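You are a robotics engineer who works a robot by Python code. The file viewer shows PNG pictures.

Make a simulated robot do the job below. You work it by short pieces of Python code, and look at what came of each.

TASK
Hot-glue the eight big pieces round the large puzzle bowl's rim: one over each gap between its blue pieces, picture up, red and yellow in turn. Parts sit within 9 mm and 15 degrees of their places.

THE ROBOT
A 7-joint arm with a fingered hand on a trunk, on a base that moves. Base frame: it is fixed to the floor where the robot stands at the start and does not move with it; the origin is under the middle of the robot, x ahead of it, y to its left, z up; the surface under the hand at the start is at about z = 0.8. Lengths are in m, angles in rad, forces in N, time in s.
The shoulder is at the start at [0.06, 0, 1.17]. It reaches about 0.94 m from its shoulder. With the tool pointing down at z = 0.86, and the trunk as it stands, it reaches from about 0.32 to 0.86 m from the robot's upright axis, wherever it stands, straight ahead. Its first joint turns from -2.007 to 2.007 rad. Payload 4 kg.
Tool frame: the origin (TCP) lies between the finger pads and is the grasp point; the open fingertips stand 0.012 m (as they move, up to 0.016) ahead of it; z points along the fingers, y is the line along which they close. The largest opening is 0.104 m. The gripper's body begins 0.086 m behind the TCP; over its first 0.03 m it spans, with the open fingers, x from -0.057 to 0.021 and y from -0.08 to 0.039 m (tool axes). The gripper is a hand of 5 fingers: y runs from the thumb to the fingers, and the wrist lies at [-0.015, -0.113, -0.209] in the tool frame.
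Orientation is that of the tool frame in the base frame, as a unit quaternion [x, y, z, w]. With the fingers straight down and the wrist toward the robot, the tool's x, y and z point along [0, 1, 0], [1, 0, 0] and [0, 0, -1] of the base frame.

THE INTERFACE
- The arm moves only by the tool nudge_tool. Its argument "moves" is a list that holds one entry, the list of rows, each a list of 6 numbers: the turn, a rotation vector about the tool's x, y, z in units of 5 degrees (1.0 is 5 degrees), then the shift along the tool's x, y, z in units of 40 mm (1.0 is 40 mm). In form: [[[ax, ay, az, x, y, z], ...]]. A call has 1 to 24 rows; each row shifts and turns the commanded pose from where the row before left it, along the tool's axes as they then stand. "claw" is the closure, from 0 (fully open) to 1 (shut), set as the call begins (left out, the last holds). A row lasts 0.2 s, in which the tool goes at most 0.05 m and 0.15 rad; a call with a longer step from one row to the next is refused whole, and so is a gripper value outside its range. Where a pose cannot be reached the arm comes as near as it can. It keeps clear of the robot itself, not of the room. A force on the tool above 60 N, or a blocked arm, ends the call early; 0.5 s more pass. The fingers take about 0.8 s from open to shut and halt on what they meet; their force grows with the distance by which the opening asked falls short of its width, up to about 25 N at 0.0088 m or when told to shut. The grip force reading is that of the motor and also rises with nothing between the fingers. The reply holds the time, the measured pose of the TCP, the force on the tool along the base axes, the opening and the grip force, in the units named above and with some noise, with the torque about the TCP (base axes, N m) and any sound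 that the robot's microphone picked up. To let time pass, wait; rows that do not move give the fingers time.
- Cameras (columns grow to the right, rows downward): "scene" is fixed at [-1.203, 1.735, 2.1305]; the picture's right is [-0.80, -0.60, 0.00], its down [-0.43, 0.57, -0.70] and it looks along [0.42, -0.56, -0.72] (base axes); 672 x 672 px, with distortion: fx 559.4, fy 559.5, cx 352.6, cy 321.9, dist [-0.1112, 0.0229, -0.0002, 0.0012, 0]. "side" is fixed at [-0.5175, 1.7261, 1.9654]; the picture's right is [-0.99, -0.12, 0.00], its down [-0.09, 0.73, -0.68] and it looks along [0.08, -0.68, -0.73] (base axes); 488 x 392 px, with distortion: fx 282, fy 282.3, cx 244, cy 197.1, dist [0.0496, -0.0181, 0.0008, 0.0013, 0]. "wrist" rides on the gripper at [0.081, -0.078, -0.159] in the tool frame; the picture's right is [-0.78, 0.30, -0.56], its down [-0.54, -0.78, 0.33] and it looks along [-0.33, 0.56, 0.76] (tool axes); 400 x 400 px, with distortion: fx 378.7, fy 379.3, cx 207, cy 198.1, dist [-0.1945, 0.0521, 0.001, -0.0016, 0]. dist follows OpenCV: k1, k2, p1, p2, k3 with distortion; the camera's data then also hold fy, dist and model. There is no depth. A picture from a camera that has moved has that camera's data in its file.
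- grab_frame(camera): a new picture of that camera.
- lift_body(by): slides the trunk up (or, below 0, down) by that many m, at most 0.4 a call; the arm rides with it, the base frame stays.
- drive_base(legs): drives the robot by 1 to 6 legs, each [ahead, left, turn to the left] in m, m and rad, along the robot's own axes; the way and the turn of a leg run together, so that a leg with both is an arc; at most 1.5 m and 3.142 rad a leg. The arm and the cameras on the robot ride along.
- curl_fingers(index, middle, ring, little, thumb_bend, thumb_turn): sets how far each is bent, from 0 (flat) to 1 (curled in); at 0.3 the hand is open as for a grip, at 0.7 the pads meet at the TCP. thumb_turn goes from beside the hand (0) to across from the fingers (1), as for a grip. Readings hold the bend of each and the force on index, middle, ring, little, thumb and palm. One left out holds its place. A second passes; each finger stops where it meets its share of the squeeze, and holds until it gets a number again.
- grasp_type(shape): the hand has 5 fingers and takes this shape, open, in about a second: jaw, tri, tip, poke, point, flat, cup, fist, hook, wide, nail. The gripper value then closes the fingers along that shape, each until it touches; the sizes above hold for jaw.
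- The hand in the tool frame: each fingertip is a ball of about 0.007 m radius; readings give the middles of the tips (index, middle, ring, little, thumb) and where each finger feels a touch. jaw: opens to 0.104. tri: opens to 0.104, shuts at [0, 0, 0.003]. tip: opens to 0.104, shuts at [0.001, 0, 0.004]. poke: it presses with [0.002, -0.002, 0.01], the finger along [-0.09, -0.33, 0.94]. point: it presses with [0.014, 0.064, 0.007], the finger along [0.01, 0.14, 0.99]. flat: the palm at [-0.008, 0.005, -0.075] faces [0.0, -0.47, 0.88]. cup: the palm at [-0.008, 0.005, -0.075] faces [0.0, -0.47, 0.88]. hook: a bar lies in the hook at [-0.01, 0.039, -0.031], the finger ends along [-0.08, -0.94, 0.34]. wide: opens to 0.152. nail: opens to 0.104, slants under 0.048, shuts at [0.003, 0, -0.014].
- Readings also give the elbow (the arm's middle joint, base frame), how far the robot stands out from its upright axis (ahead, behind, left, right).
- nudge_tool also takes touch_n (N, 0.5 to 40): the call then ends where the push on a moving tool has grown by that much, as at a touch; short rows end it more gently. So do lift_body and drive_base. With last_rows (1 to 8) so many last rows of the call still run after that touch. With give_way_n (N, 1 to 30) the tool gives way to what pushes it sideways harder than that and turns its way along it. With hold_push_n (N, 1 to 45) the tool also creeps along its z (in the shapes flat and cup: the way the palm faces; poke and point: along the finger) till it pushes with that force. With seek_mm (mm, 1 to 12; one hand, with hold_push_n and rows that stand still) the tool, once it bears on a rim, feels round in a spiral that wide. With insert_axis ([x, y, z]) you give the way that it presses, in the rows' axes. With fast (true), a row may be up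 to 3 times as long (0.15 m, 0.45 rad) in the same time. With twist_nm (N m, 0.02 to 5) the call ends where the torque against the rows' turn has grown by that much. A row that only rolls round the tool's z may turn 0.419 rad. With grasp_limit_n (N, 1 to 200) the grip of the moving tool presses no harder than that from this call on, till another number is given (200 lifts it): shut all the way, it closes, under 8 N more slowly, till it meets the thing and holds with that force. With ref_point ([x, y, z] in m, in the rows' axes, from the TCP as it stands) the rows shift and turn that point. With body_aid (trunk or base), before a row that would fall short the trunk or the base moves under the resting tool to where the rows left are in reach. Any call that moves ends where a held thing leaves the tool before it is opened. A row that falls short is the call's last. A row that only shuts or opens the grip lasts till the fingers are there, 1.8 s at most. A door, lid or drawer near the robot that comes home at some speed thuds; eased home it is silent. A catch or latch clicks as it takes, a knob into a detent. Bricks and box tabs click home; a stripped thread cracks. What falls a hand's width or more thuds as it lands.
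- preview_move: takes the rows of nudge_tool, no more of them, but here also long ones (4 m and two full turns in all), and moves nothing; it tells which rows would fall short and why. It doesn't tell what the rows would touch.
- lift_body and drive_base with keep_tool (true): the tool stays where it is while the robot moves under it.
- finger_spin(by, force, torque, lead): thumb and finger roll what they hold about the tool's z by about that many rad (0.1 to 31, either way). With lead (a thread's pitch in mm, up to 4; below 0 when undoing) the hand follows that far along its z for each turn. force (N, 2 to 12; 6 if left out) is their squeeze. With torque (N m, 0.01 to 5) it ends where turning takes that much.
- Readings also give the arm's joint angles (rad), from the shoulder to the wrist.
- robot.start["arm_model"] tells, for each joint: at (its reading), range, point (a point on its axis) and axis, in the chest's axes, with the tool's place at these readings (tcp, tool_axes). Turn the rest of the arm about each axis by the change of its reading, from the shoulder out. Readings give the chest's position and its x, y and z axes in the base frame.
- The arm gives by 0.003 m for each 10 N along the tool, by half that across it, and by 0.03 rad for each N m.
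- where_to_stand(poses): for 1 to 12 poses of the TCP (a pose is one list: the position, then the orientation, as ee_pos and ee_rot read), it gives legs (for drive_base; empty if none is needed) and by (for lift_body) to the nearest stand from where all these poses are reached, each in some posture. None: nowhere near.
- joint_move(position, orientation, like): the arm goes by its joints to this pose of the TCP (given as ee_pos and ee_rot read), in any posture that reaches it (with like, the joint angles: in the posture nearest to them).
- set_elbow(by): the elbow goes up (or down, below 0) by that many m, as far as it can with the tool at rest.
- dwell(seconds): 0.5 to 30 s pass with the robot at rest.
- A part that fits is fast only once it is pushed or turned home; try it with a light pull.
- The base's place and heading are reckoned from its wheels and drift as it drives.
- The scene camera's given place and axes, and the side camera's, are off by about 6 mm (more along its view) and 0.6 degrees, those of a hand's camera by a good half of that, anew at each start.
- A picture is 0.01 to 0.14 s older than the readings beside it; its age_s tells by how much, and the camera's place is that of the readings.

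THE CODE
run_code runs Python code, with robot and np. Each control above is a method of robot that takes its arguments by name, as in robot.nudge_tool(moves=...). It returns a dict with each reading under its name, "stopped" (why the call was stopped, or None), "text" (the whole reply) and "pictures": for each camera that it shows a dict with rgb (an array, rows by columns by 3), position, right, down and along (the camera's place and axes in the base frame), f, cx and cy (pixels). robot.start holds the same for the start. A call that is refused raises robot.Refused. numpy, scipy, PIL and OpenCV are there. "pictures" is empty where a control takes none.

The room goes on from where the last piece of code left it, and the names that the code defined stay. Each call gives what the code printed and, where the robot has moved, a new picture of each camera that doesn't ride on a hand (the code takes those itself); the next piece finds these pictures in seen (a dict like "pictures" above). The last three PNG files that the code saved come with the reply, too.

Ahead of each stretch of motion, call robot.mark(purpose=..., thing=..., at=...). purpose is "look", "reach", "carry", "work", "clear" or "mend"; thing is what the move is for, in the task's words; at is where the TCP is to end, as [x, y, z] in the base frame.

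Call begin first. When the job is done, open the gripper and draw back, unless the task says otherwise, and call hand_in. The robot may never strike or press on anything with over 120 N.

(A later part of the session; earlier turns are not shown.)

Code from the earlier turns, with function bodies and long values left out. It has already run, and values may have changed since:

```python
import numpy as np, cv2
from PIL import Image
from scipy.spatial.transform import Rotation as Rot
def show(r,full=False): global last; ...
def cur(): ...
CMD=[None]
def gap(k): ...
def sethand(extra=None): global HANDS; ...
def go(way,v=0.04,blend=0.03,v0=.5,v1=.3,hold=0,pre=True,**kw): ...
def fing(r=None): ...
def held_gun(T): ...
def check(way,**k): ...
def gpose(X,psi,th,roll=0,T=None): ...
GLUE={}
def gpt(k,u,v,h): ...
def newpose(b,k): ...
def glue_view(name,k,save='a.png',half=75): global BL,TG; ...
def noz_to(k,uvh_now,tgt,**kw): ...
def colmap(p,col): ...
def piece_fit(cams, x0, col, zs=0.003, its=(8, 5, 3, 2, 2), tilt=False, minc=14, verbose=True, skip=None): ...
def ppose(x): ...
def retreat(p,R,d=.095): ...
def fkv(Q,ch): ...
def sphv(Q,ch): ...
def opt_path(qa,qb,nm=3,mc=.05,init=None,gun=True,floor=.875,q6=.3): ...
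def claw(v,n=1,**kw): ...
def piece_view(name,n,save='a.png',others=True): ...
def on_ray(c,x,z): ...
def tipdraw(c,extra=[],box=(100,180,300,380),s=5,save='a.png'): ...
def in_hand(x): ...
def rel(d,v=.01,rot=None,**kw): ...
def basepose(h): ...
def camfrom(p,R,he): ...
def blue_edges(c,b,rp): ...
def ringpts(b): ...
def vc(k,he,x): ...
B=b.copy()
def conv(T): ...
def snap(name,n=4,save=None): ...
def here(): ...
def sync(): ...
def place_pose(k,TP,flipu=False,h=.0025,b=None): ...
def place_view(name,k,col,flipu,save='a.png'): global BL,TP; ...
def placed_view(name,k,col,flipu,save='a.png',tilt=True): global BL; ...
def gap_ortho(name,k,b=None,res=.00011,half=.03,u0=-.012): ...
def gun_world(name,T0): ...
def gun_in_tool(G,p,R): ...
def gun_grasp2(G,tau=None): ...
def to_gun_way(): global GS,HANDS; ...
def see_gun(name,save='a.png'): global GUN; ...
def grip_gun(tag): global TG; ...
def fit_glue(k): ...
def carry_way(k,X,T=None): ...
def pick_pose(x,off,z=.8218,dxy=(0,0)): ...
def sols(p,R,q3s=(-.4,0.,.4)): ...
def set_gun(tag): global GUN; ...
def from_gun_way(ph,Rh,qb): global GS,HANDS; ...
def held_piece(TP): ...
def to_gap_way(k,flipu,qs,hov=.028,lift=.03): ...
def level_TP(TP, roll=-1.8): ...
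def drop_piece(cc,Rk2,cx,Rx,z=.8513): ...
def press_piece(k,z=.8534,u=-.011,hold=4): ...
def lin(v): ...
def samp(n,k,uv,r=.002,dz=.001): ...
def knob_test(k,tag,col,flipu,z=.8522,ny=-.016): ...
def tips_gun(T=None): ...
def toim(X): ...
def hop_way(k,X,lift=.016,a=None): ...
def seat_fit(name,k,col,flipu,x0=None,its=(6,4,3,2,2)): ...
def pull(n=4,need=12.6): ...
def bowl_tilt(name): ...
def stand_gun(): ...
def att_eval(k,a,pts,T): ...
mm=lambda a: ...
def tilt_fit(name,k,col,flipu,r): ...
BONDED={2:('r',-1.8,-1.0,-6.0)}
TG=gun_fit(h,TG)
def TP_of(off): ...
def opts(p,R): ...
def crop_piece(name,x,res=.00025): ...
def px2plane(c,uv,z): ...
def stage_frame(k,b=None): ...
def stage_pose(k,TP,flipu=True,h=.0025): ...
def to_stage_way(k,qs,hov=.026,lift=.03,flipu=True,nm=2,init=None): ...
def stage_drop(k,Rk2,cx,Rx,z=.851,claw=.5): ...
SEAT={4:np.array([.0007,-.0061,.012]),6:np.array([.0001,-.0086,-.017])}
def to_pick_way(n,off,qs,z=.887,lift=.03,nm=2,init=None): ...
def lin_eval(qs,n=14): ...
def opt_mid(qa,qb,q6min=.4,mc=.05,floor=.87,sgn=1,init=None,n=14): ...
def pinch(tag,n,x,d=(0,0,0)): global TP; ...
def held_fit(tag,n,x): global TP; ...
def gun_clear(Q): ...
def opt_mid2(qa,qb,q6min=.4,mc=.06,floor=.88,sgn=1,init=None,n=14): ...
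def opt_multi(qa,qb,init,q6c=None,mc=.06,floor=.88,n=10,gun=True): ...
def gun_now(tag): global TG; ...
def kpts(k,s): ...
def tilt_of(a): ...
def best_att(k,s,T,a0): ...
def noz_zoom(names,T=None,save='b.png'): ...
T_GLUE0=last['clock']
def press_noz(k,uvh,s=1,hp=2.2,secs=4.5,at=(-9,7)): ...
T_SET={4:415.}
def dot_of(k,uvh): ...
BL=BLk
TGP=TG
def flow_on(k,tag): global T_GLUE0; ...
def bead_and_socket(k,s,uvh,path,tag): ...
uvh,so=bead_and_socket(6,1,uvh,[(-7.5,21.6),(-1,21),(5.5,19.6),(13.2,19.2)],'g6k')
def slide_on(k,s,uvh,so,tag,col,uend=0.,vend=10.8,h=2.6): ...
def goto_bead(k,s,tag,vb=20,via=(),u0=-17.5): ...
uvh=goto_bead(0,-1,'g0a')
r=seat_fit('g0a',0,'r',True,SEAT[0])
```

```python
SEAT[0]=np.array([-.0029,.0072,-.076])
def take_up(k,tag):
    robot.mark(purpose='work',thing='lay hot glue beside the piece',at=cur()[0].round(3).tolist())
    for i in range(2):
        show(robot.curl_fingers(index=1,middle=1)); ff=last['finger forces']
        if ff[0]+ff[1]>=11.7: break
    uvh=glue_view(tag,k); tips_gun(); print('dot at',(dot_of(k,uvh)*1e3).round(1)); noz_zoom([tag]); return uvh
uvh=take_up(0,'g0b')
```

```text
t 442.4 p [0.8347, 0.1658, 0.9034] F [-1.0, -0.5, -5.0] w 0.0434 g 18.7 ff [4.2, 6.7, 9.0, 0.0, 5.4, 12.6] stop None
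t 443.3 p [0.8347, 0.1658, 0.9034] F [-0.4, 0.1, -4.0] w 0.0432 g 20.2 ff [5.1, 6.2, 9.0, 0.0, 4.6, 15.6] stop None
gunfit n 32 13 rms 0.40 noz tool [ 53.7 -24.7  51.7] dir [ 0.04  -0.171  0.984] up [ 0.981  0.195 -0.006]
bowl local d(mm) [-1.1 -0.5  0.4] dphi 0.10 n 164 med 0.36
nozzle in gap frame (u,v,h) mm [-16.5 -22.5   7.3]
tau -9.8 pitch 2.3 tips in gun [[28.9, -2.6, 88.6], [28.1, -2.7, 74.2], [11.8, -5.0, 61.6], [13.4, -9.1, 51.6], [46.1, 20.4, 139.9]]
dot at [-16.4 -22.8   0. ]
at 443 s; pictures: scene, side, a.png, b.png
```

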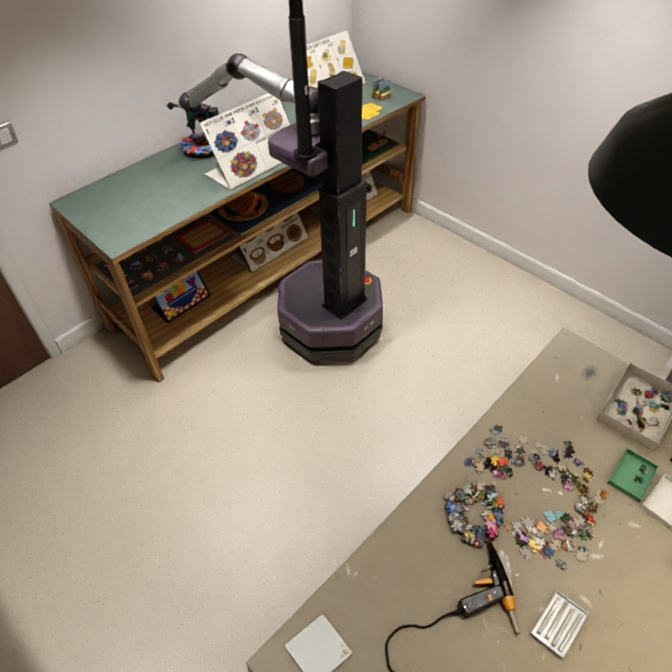

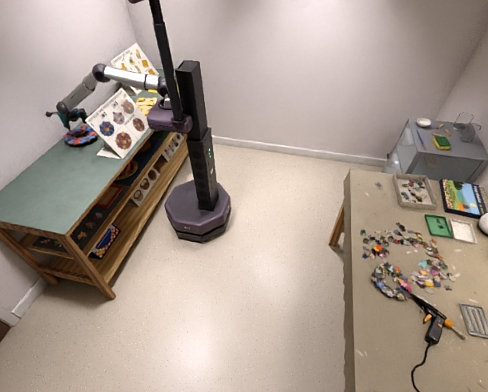

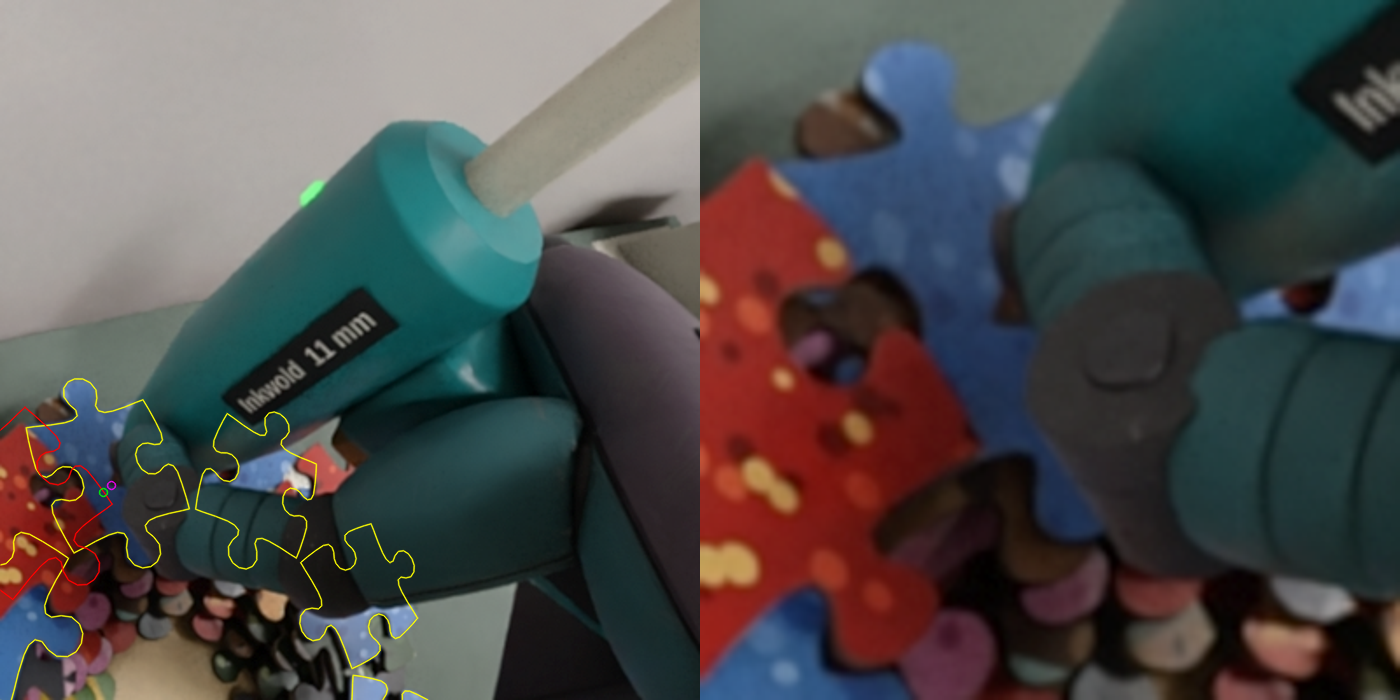

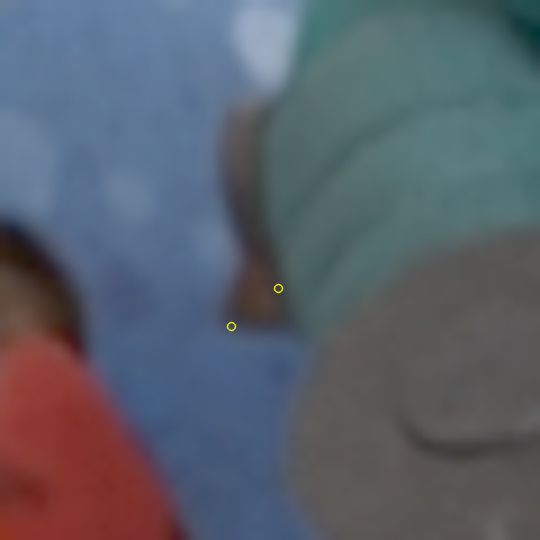

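```python
TGP=TG
d=dot_of(0,uvh); noz_to(0,uvh,[uvh+mm([-20,-18.2,0])-d*[1,1,0]],v=.008,v0=.8,v1=.5,pre=False)
uvh=flow_on(0,'g0c'); noz_zoom(['g0b','g0c'])
```

```text
t 444.1 p [0.8312, 0.1708, 0.9019] F [-0.6, 0.5, -3.6] w 0.0432 g 20.6 ff [4.9, 6.5, 8.9, 0.0, 4.5, 15.9] stop None
  err [ 0.0003  0.0013 -0.0015] [ 0.0025 -0.0036  0.0025] q [-0.195, 1.353, 0.187, 0.829, 1.89, -1.011, -1.283]
   ['touch: [[0.0038, -0.016, -0.0346], [-0.0102, -0.0185, -0.0344], [-0.026, -0.0159, -0.0487], -, [0.0138, -0.0176, -0.0841]]']
t 444.9 p [0.8311, 0.1708, 0.902] F [0.4, 0.5, -4.4] w 0.0437 g 21.0 ff [5.7, 7.0, 8.5, 0.1, 4.6, 16.9] stop None
t 445.8 p [0.8311, 0.1708, 0.9019] F [-0.4, 0.1, -3.2] w 0.0436 g 22.7 ff [7.0, 7.3, 8.3, 0.0, 4.8, 17.8] stop None ('sound', 'click')
gunfit n 32 13 rms 0.41 noz tool [ 53.8 -24.   51.6] dir [ 0.042 -0.168  0.985] up [ 0.981  0.193 -0.009]
bowl local d(mm) [-1.4 -0.3 -0.7] dphi 0.04 n 153 med 0.33
nozzle in gap frame (u,v,h) mm [-18.4 -18.4   7.3]
tau -9.7 pitch 2.4 tips in gun [[27.0, -3.2, 88.4], [27.2, -2.1, 74.3], [12.0, -5.8, 61.1], [13.4, -8.6, 51.5], [46.2, 20.8, 139.8]]
dot at [-18.3 -18.6   0. ]
at 446 s; pictures: scene, side, a.png, b.png
```

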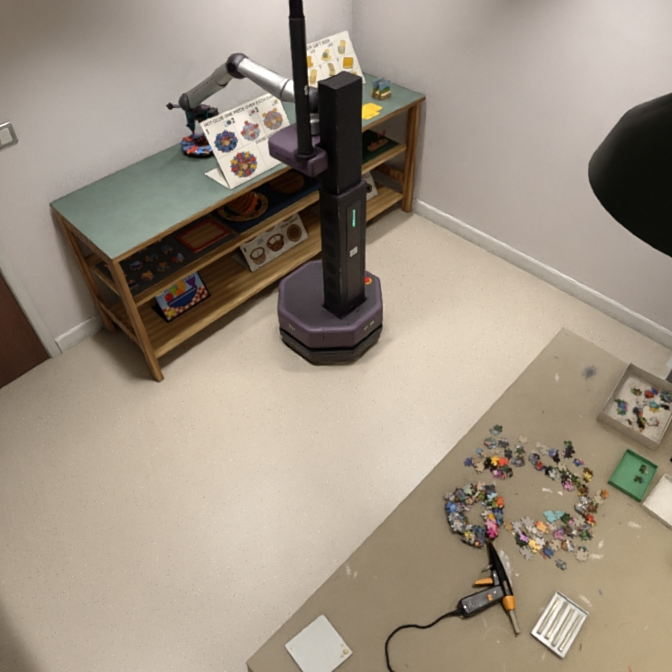

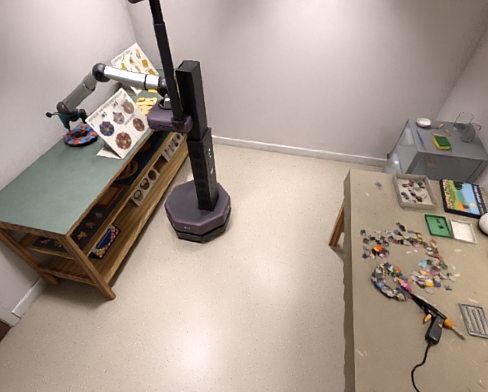

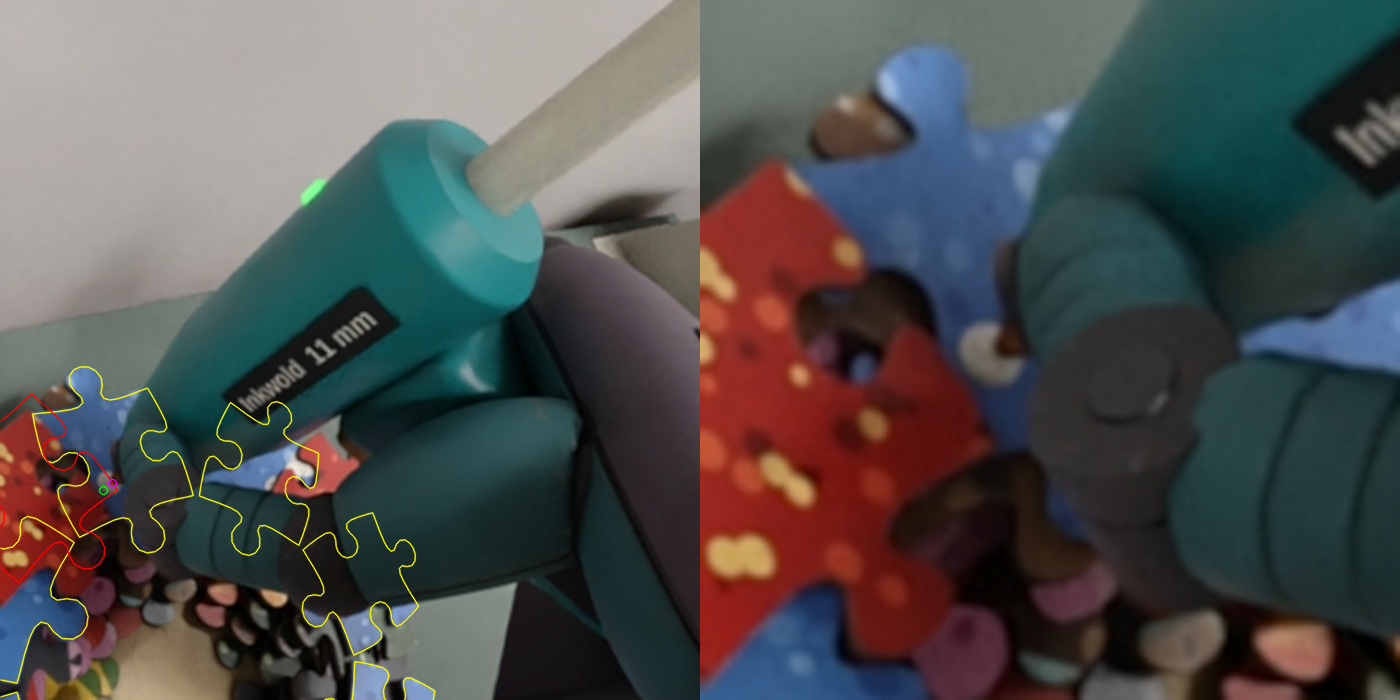

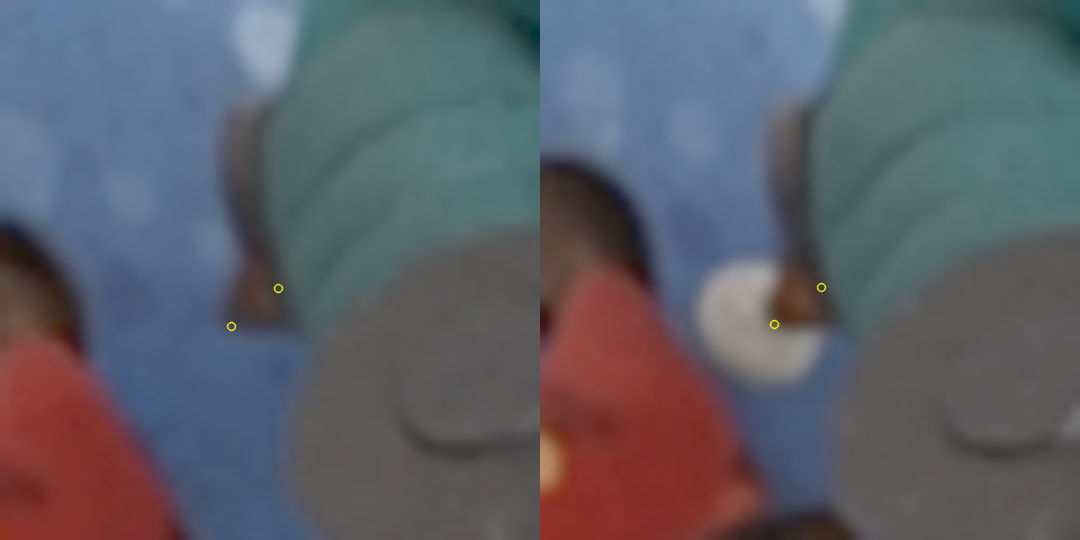

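```python
uvh,so=bead_and_socket(0,-1,uvh,[(-11.5,19.8),(-4,20.6),(3,19.4),(10.5,19.2)],'g0d')
```

```text
t 447.9 p [0.8609, 0.1755, 0.9028] F [0.4, 0.2, -3.8] w 0.0436 g 22.2 ff [7.0, 7.2, 8.3, 0.0, 4.8, 17.6] stop None
  err [ 0.0017  0.0006 -0.0005] [-0.0004 -0.0005  0.0001] q [-0.208, 1.459, 0.225, 0.597, 1.92, -1.068, -1.412]
   ['touch: [[0.0039, -0.0155, -0.0373], [-0.0097, -0.0179, -0.0354], [-0.0253, -0.0155, -0.0479], -, [0.0141, -0.0167, -0.085]]']
t 448.8 p [0.861, 0.1752, 0.9024] F [1.1, -0.6, -3.2] w 0.0417 g 11.8 ff [0.0, 0.0, 10.6, 0.0, 4.7, 9.8] stop None
gunfit n 32 12 rms 0.37 noz tool [ 53.8 -23.2  52.4] dir [ 0.042 -0.161  0.986] up [ 0.981  0.192 -0.01 ]
bowl local d(mm) [0.2 0.4 1.1] dphi -0.00 n 147 med 0.32
nozzle in gap frame (u,v,h) mm [ 10.1 -20.5   5.1]
tau -9.2 pitch 2.4 tips in gun [[38.5, -4.6, 88.5], [37.7, -7.7, 74.5], [11.9, -5.4, 61.0], [12.6, -8.3, 51.5], [45.7, 20.2, 138.2]]
t 450.6 p [0.8402, 0.2168, 0.9028] F [0.3, -0.9, -4.1] w 0.0417 g 12.5 ff [0.1, 0.0, 10.6, 0.1, 4.5, 9.6] stop None
  err [ 0.0016  0.0015 -0.0006] [0.0015 0.0001 0.0001] q [-0.26, 1.408, 0.227, 0.707, 1.902, -1.096, -1.312]
   ['touch: [-, -, [-0.0258, -0.0161, -0.0479], -, [0.0145, -0.0187, -0.0851]]']
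gunfit n 32 14 rms 0.45 noz tool [ 53.6 -23.   52. ] dir [ 0.039 -0.156  0.987] up [ 0.98   0.197 -0.008]
bowl local d(mm) [-0.4  0.2  0.2] dphi 0.03 n 223 med 0.34
nozzle in gap frame (u,v,h) mm [-1.  23.8  7.3]
socket [-1.7 23.4] age 4.800000000000011
bowl local d(mm) [0.2 0.4 1.1] dphi -0.00 n 147 med 0.32
bowl local d(mm) [-0.4  0.2  0.2] dphi 0.03 n 223 med 0.34
at 451 s; pictures: scene, side, a.png, b.png, c.png
```

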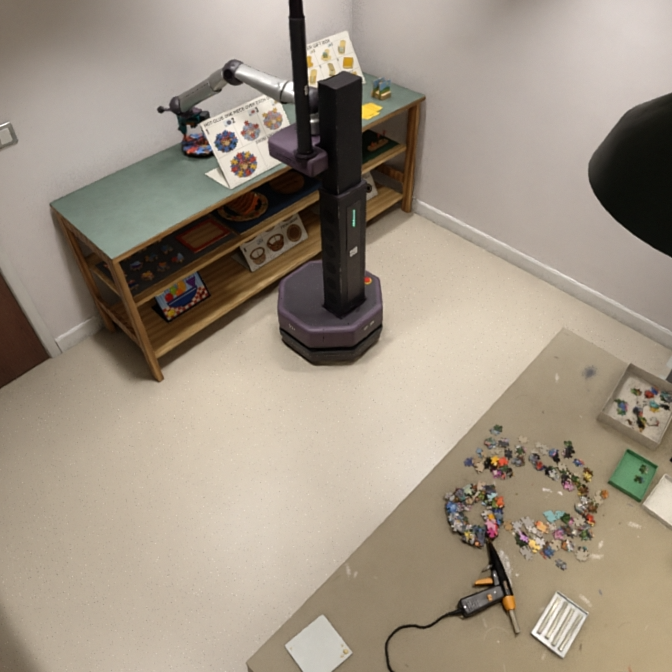

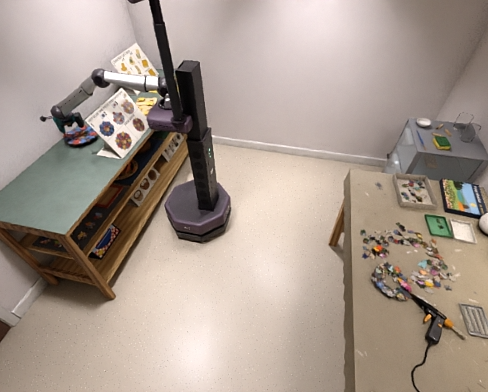

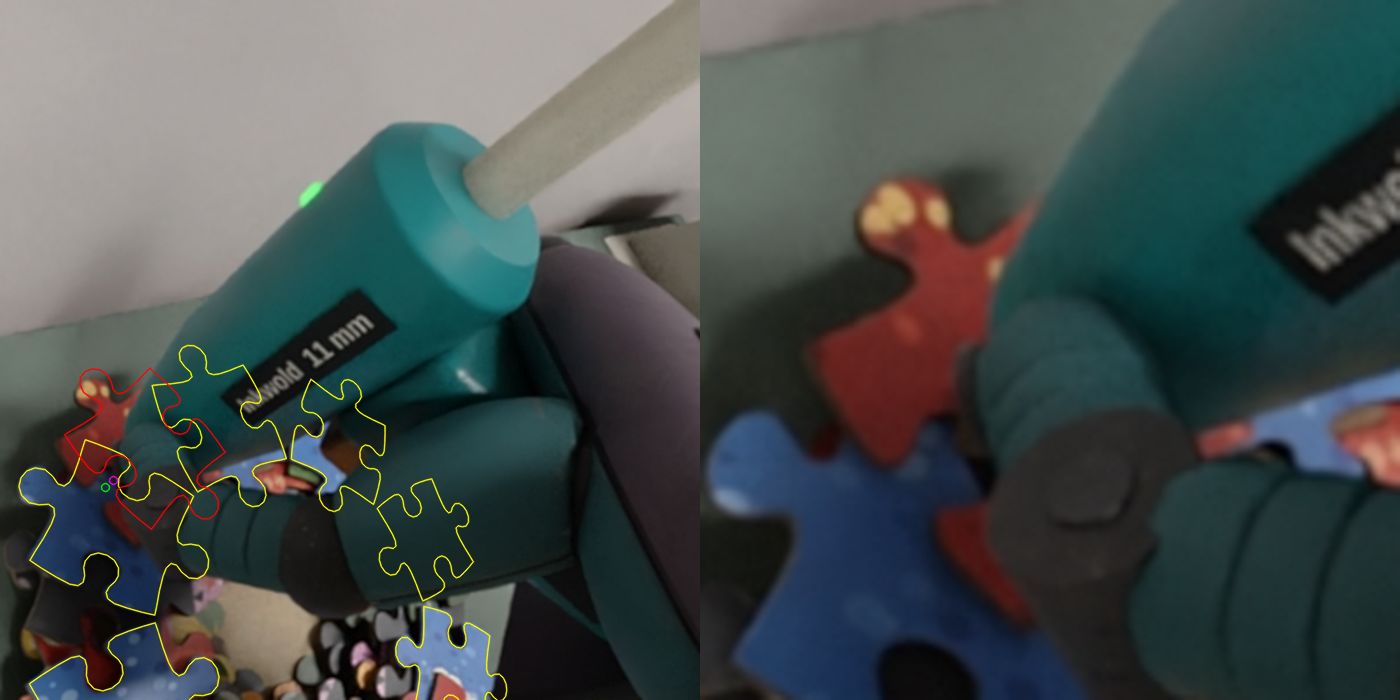

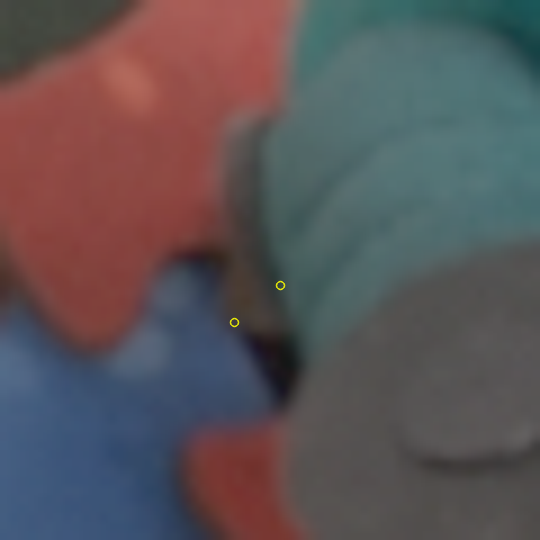

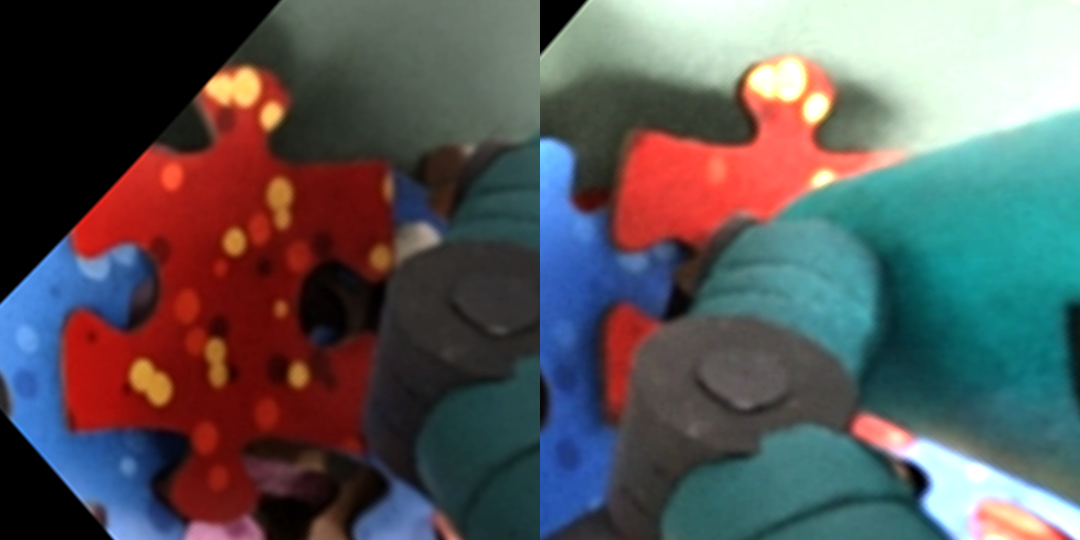

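```python
uvh,r=slide_on(0,-1,uvh,so+[-.0008,0],'g0e','r',uend=-3.0,vend=10.2)
```

```text
t 452.0 p [0.84, 0.2029, 0.898] F [-0.6, 0.0, -3.5] w 0.0417 g 12.6 ff [0.0, 0.1, 10.5, 0.0, 4.5, 9.4] stop None
  err [ 0.0005  0.0013 -0.0007] [0.0015 0.0001 0.0001] q [-0.239, 1.414, 0.225, 0.712, 1.894, -1.077, -1.314]
   ['touch: [-, -, [-0.0245, -0.0154, -0.0482], -, [0.0139, -0.018, -0.085]]']
gunfit n 32 14 rms 0.42 noz tool [ 53.6 -23.4  52.2] dir [ 0.039 -0.16   0.986] up [ 0.981  0.194 -0.008]
bowl local d(mm) [-1.   0.3  0.3] dphi -0.06 n 191 med 0.35
nozzle in gap frame (u,v,h) mm [-2.9 10.5  1.9]
age 6.199999999999989
  t 452.0 bend [0.83, 0.82, 0.91, 0.88, 0.45, 0.61] ff [0.0, 0.1, 10.5, 0.0, 4.5, 9.4] F [-0.6, 0.0, -3.5] tq [-0.02, -0.2, -0.01] 
   tips [[0.0039, -0.0158, -0.0196], [-0.0105, -0.0154, -0.0197], [-0.0244, -0.0161, -0.0454], [-0.0342, -0.0152, -0.0441], [0.0576, -0.0315, -0.0171]] 
   touch: [-, -, [-0.0245, -0.0154, -0.0482], -, [0.0139, -0.018, -0.085]]
piece r [0.8812 0.2262 0.8405] ypr [-173.2   -0.    -0. ] n [56] med 0.40
seat (u,v) mm [-3.5 -3.5] yaw -5.2
bowl local d(mm) [-1.   0.3  0.3] dphi -0.06 n 191 med 0.35
at 452 s; pictures: scene, side, a.png, b.png, c.png
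```

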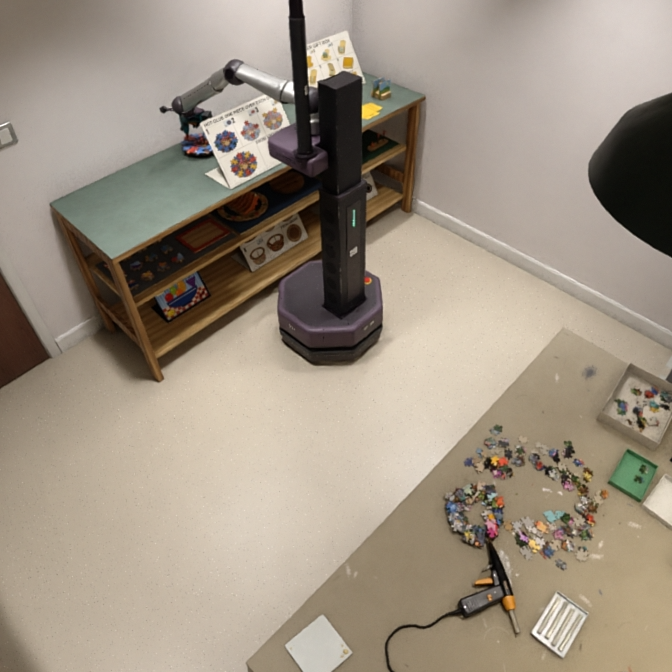

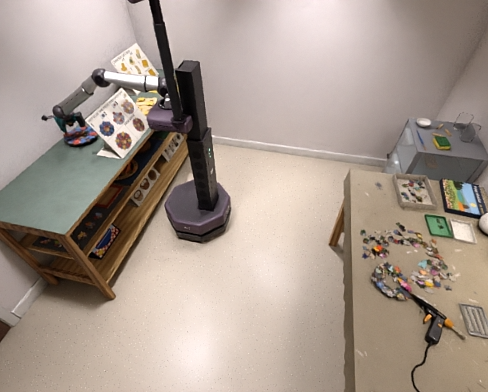

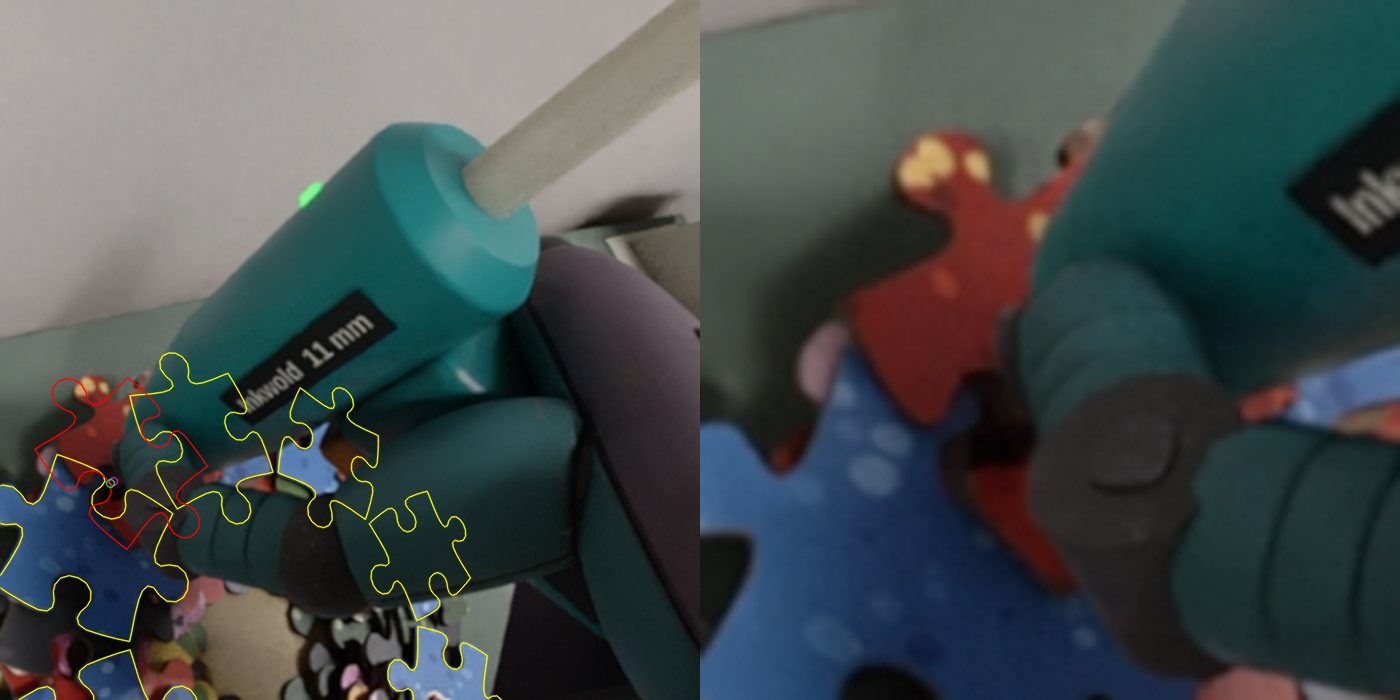

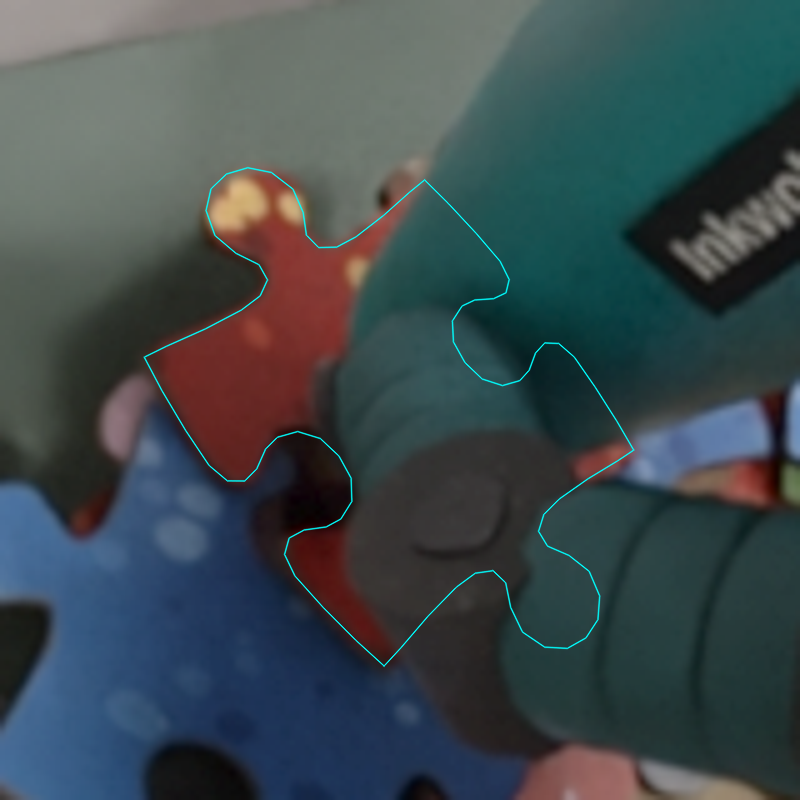

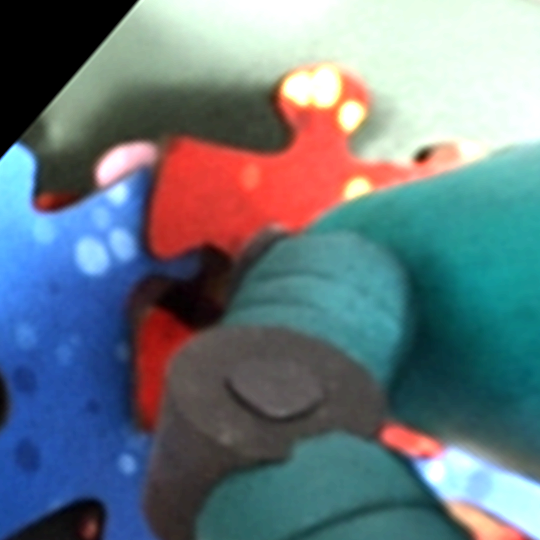

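```python
robot.mark(purpose='work',thing='centre the red piece in the soft glue',at=(CMD[0][0]+newpose(B,0)[1]@(mm([-.3,-14.3,2.6])-uvh)).round(3).tolist())
noz_to(0,uvh,mm([[-2.9,12.5,4.5],[-3,12,8],[-5.5,-18.2,8],[-5.5,-18.2,5]]),v=.012,blend=.002,v0=.35,v1=.2,pre=False)
uvh=glue_view('g0f',0); r=seat_fit('g0f',0,'r',True,r,its=(5,4,3,2,2)); print(last['clock']-T_GLUE0)
Image.fromarray(gap_ortho('g0f',0,half=.04,res=.000148,u0=0)).save('c.png')
```

```text
t 453.6 p [0.8448, 0.1747, 0.9011] F [0.4, -0.9, -4.3] w 0.0417 g 12.3 ff [0.0, 0.1, 10.6, 0.0, 4.4, 9.3] stop None
  err [ 0.0019  0.0017 -0.0006] [0.0015 0.0001 0.0001] q [-0.206, 1.408, 0.192, 0.726, 1.911, -1.03, -1.332]
   ['touch: [-, -, [-0.0248, -0.0164, -0.0473], -, [0.0138, -0.0179, -0.0851]]']
gunfit n 32 13 rms 0.44 noz tool [ 53.5 -23.1  52.2] dir [ 0.038 -0.157  0.987] up [ 0.981  0.194 -0.007]
bowl local d(mm) [-0.9  0.7  0. ] dphi 0.16 n 150 med 0.34
nozzle in gap frame (u,v,h) mm [ -5.6 -18.5   5.1]
piece r [0.8812 0.226  0.8402] ypr [-172.7   -0.    -0. ] n [83] med 0.36
seat (u,v) mm [-3.8 -4.2] yaw -4.8
7.800000000000011
bowl local d(mm) [-0.9  0.7  0. ] dphi 0.16 n 150 med 0.34
at 454 s; pictures: scene, side, a.png, b.png, c.png
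```

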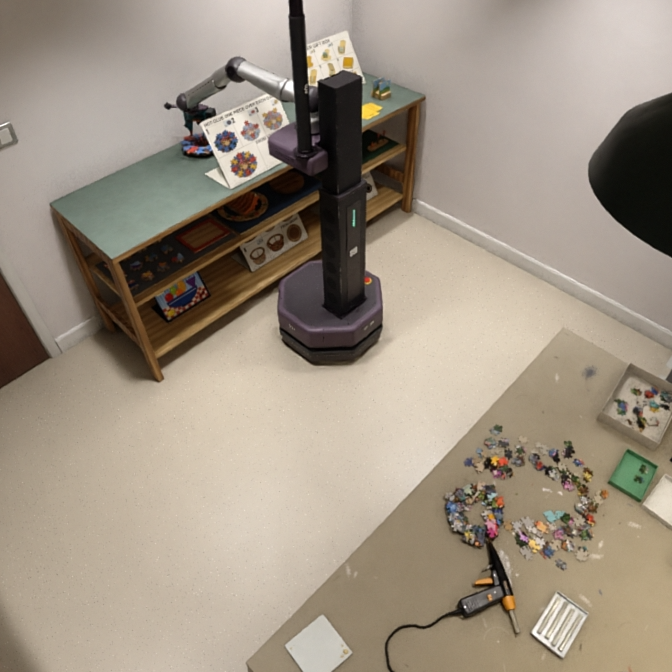

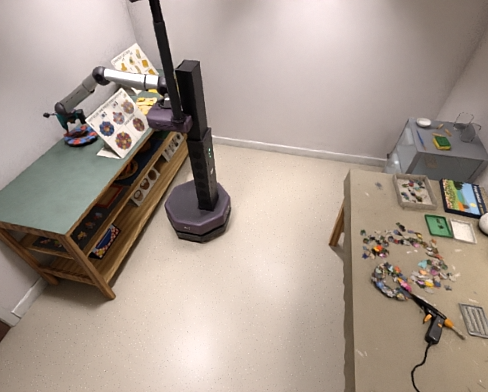

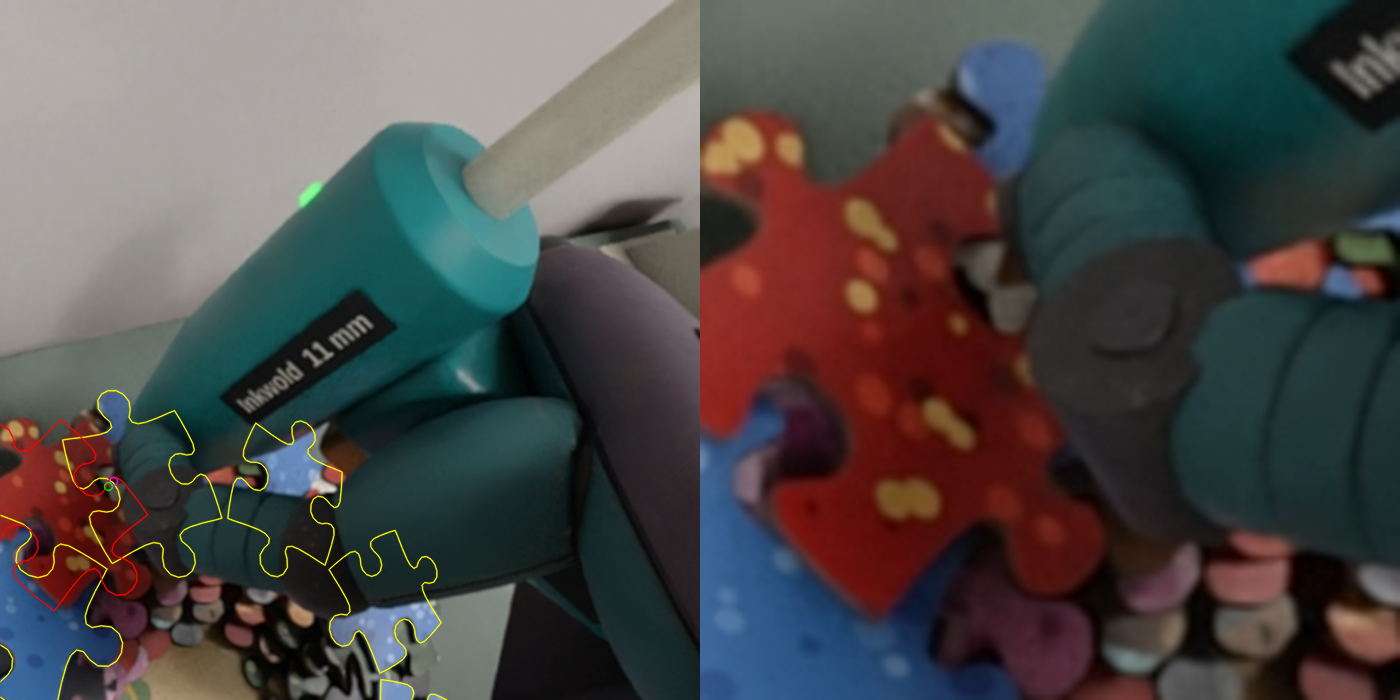

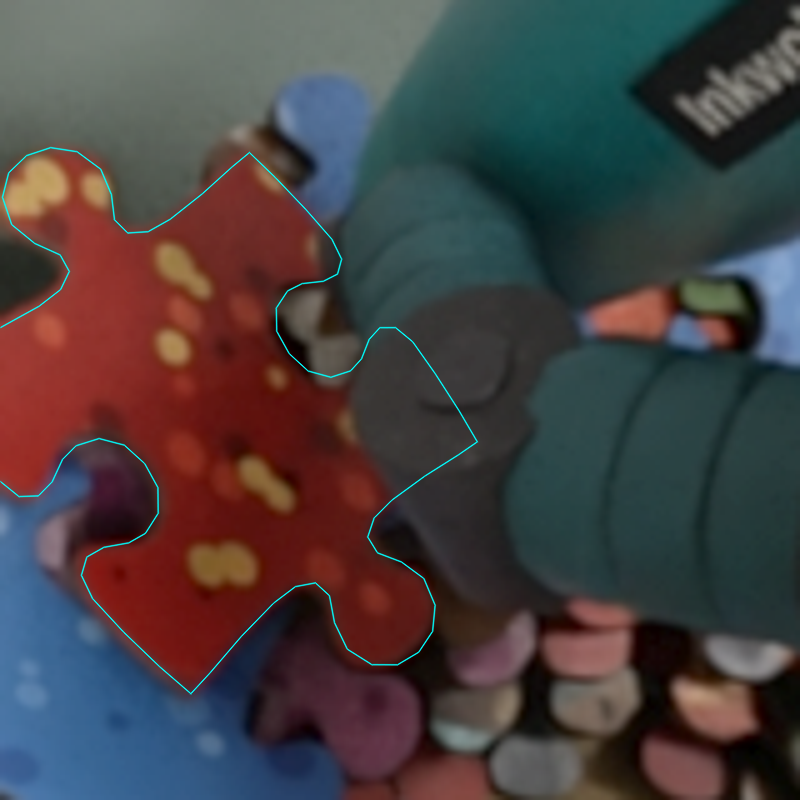

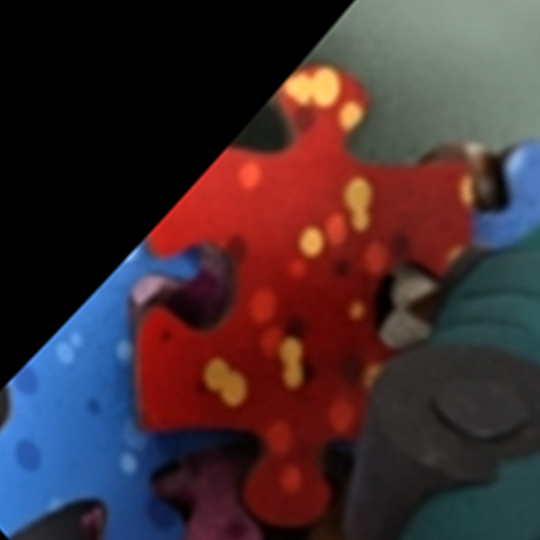

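```python
noz_to(0,uvh,mm([[-5.3,-18.4,2.7],[0,-14.3,2.7]]),v=.003,blend=.0012,v0=.8,v1=.6,pre=False,hold=1)
uvh=glue_view('g0g',0); r=seat_fit('g0g',0,'r',True,[-.002,-.002,-.03],its=(7,5,4,3,2,2)); print(last['clock']-T_GLUE0); fing()
Image.fromarray(gap_ortho('g0g',0,half=.04,res=.000148,u0=0)).save('c.png')
```

```text
t 454.9 p [0.8491, 0.1786, 0.8993] F [-1.1, -1.8, -2.6] w 0.0415 g 12.0 ff [0.0, 0.0, 10.1, 0.1, 4.1, 9.7] stop None
  err [ 0.0016  0.0004 -0.0001] [-0.0005 -0.0003  0.002 ] q [-0.213, 1.435, 0.201, 0.677, 1.916, -1.045, -1.354]
   ['touch: [-, -, [-0.0248, -0.016, -0.0474], -, [0.0135, -0.0177, -0.083]]']
gunfit n 32 14 rms 0.41 noz tool [ 52.7 -22.8  53.2] dir [ 0.035 -0.158  0.987] up [ 0.981  0.196 -0.003]
bowl local d(mm) [-0.6 -0.4 -0.1] dphi -0.00 n 153 med 0.37
nozzle in gap frame (u,v,h) mm [ -0.9 -15.7   2.5]
piece r [0.8816 0.2253 0.8401] ypr [-173.2   -0.    -0. ] n [84] med 0.44
seat (u,v) mm [-3.6 -3.7] yaw -5.2
9.099999999999966
  t 454.9 bend [0.83, 0.82, 0.91, 0.88, 0.45, 0.61] ff [0.0, 0.0, 10.1, 0.1, 4.1, 9.7] F [-1.1, -1.8, -2.6] tq [-0.03, -0.1, 0.02] 
   tips [[0.0039, -0.0158, -0.0196], [-0.0105, -0.0154, -0.0197], [-0.0244, -0.0161, -0.0454], [-0.0342, -0.0152, -0.0441], [0.0576, -0.0315, -0.0171]] 
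   touch: [-, -, [-0.0248, -0.016, -0.0474], -, [0.0135, -0.0177, -0.083]]
bowl local d(mm) [-0.6 -0.4 -0.1] dphi -0.00 n 153 med 0.37
at 455 s; pictures: scene, side, a.png, b.png, c.png
```

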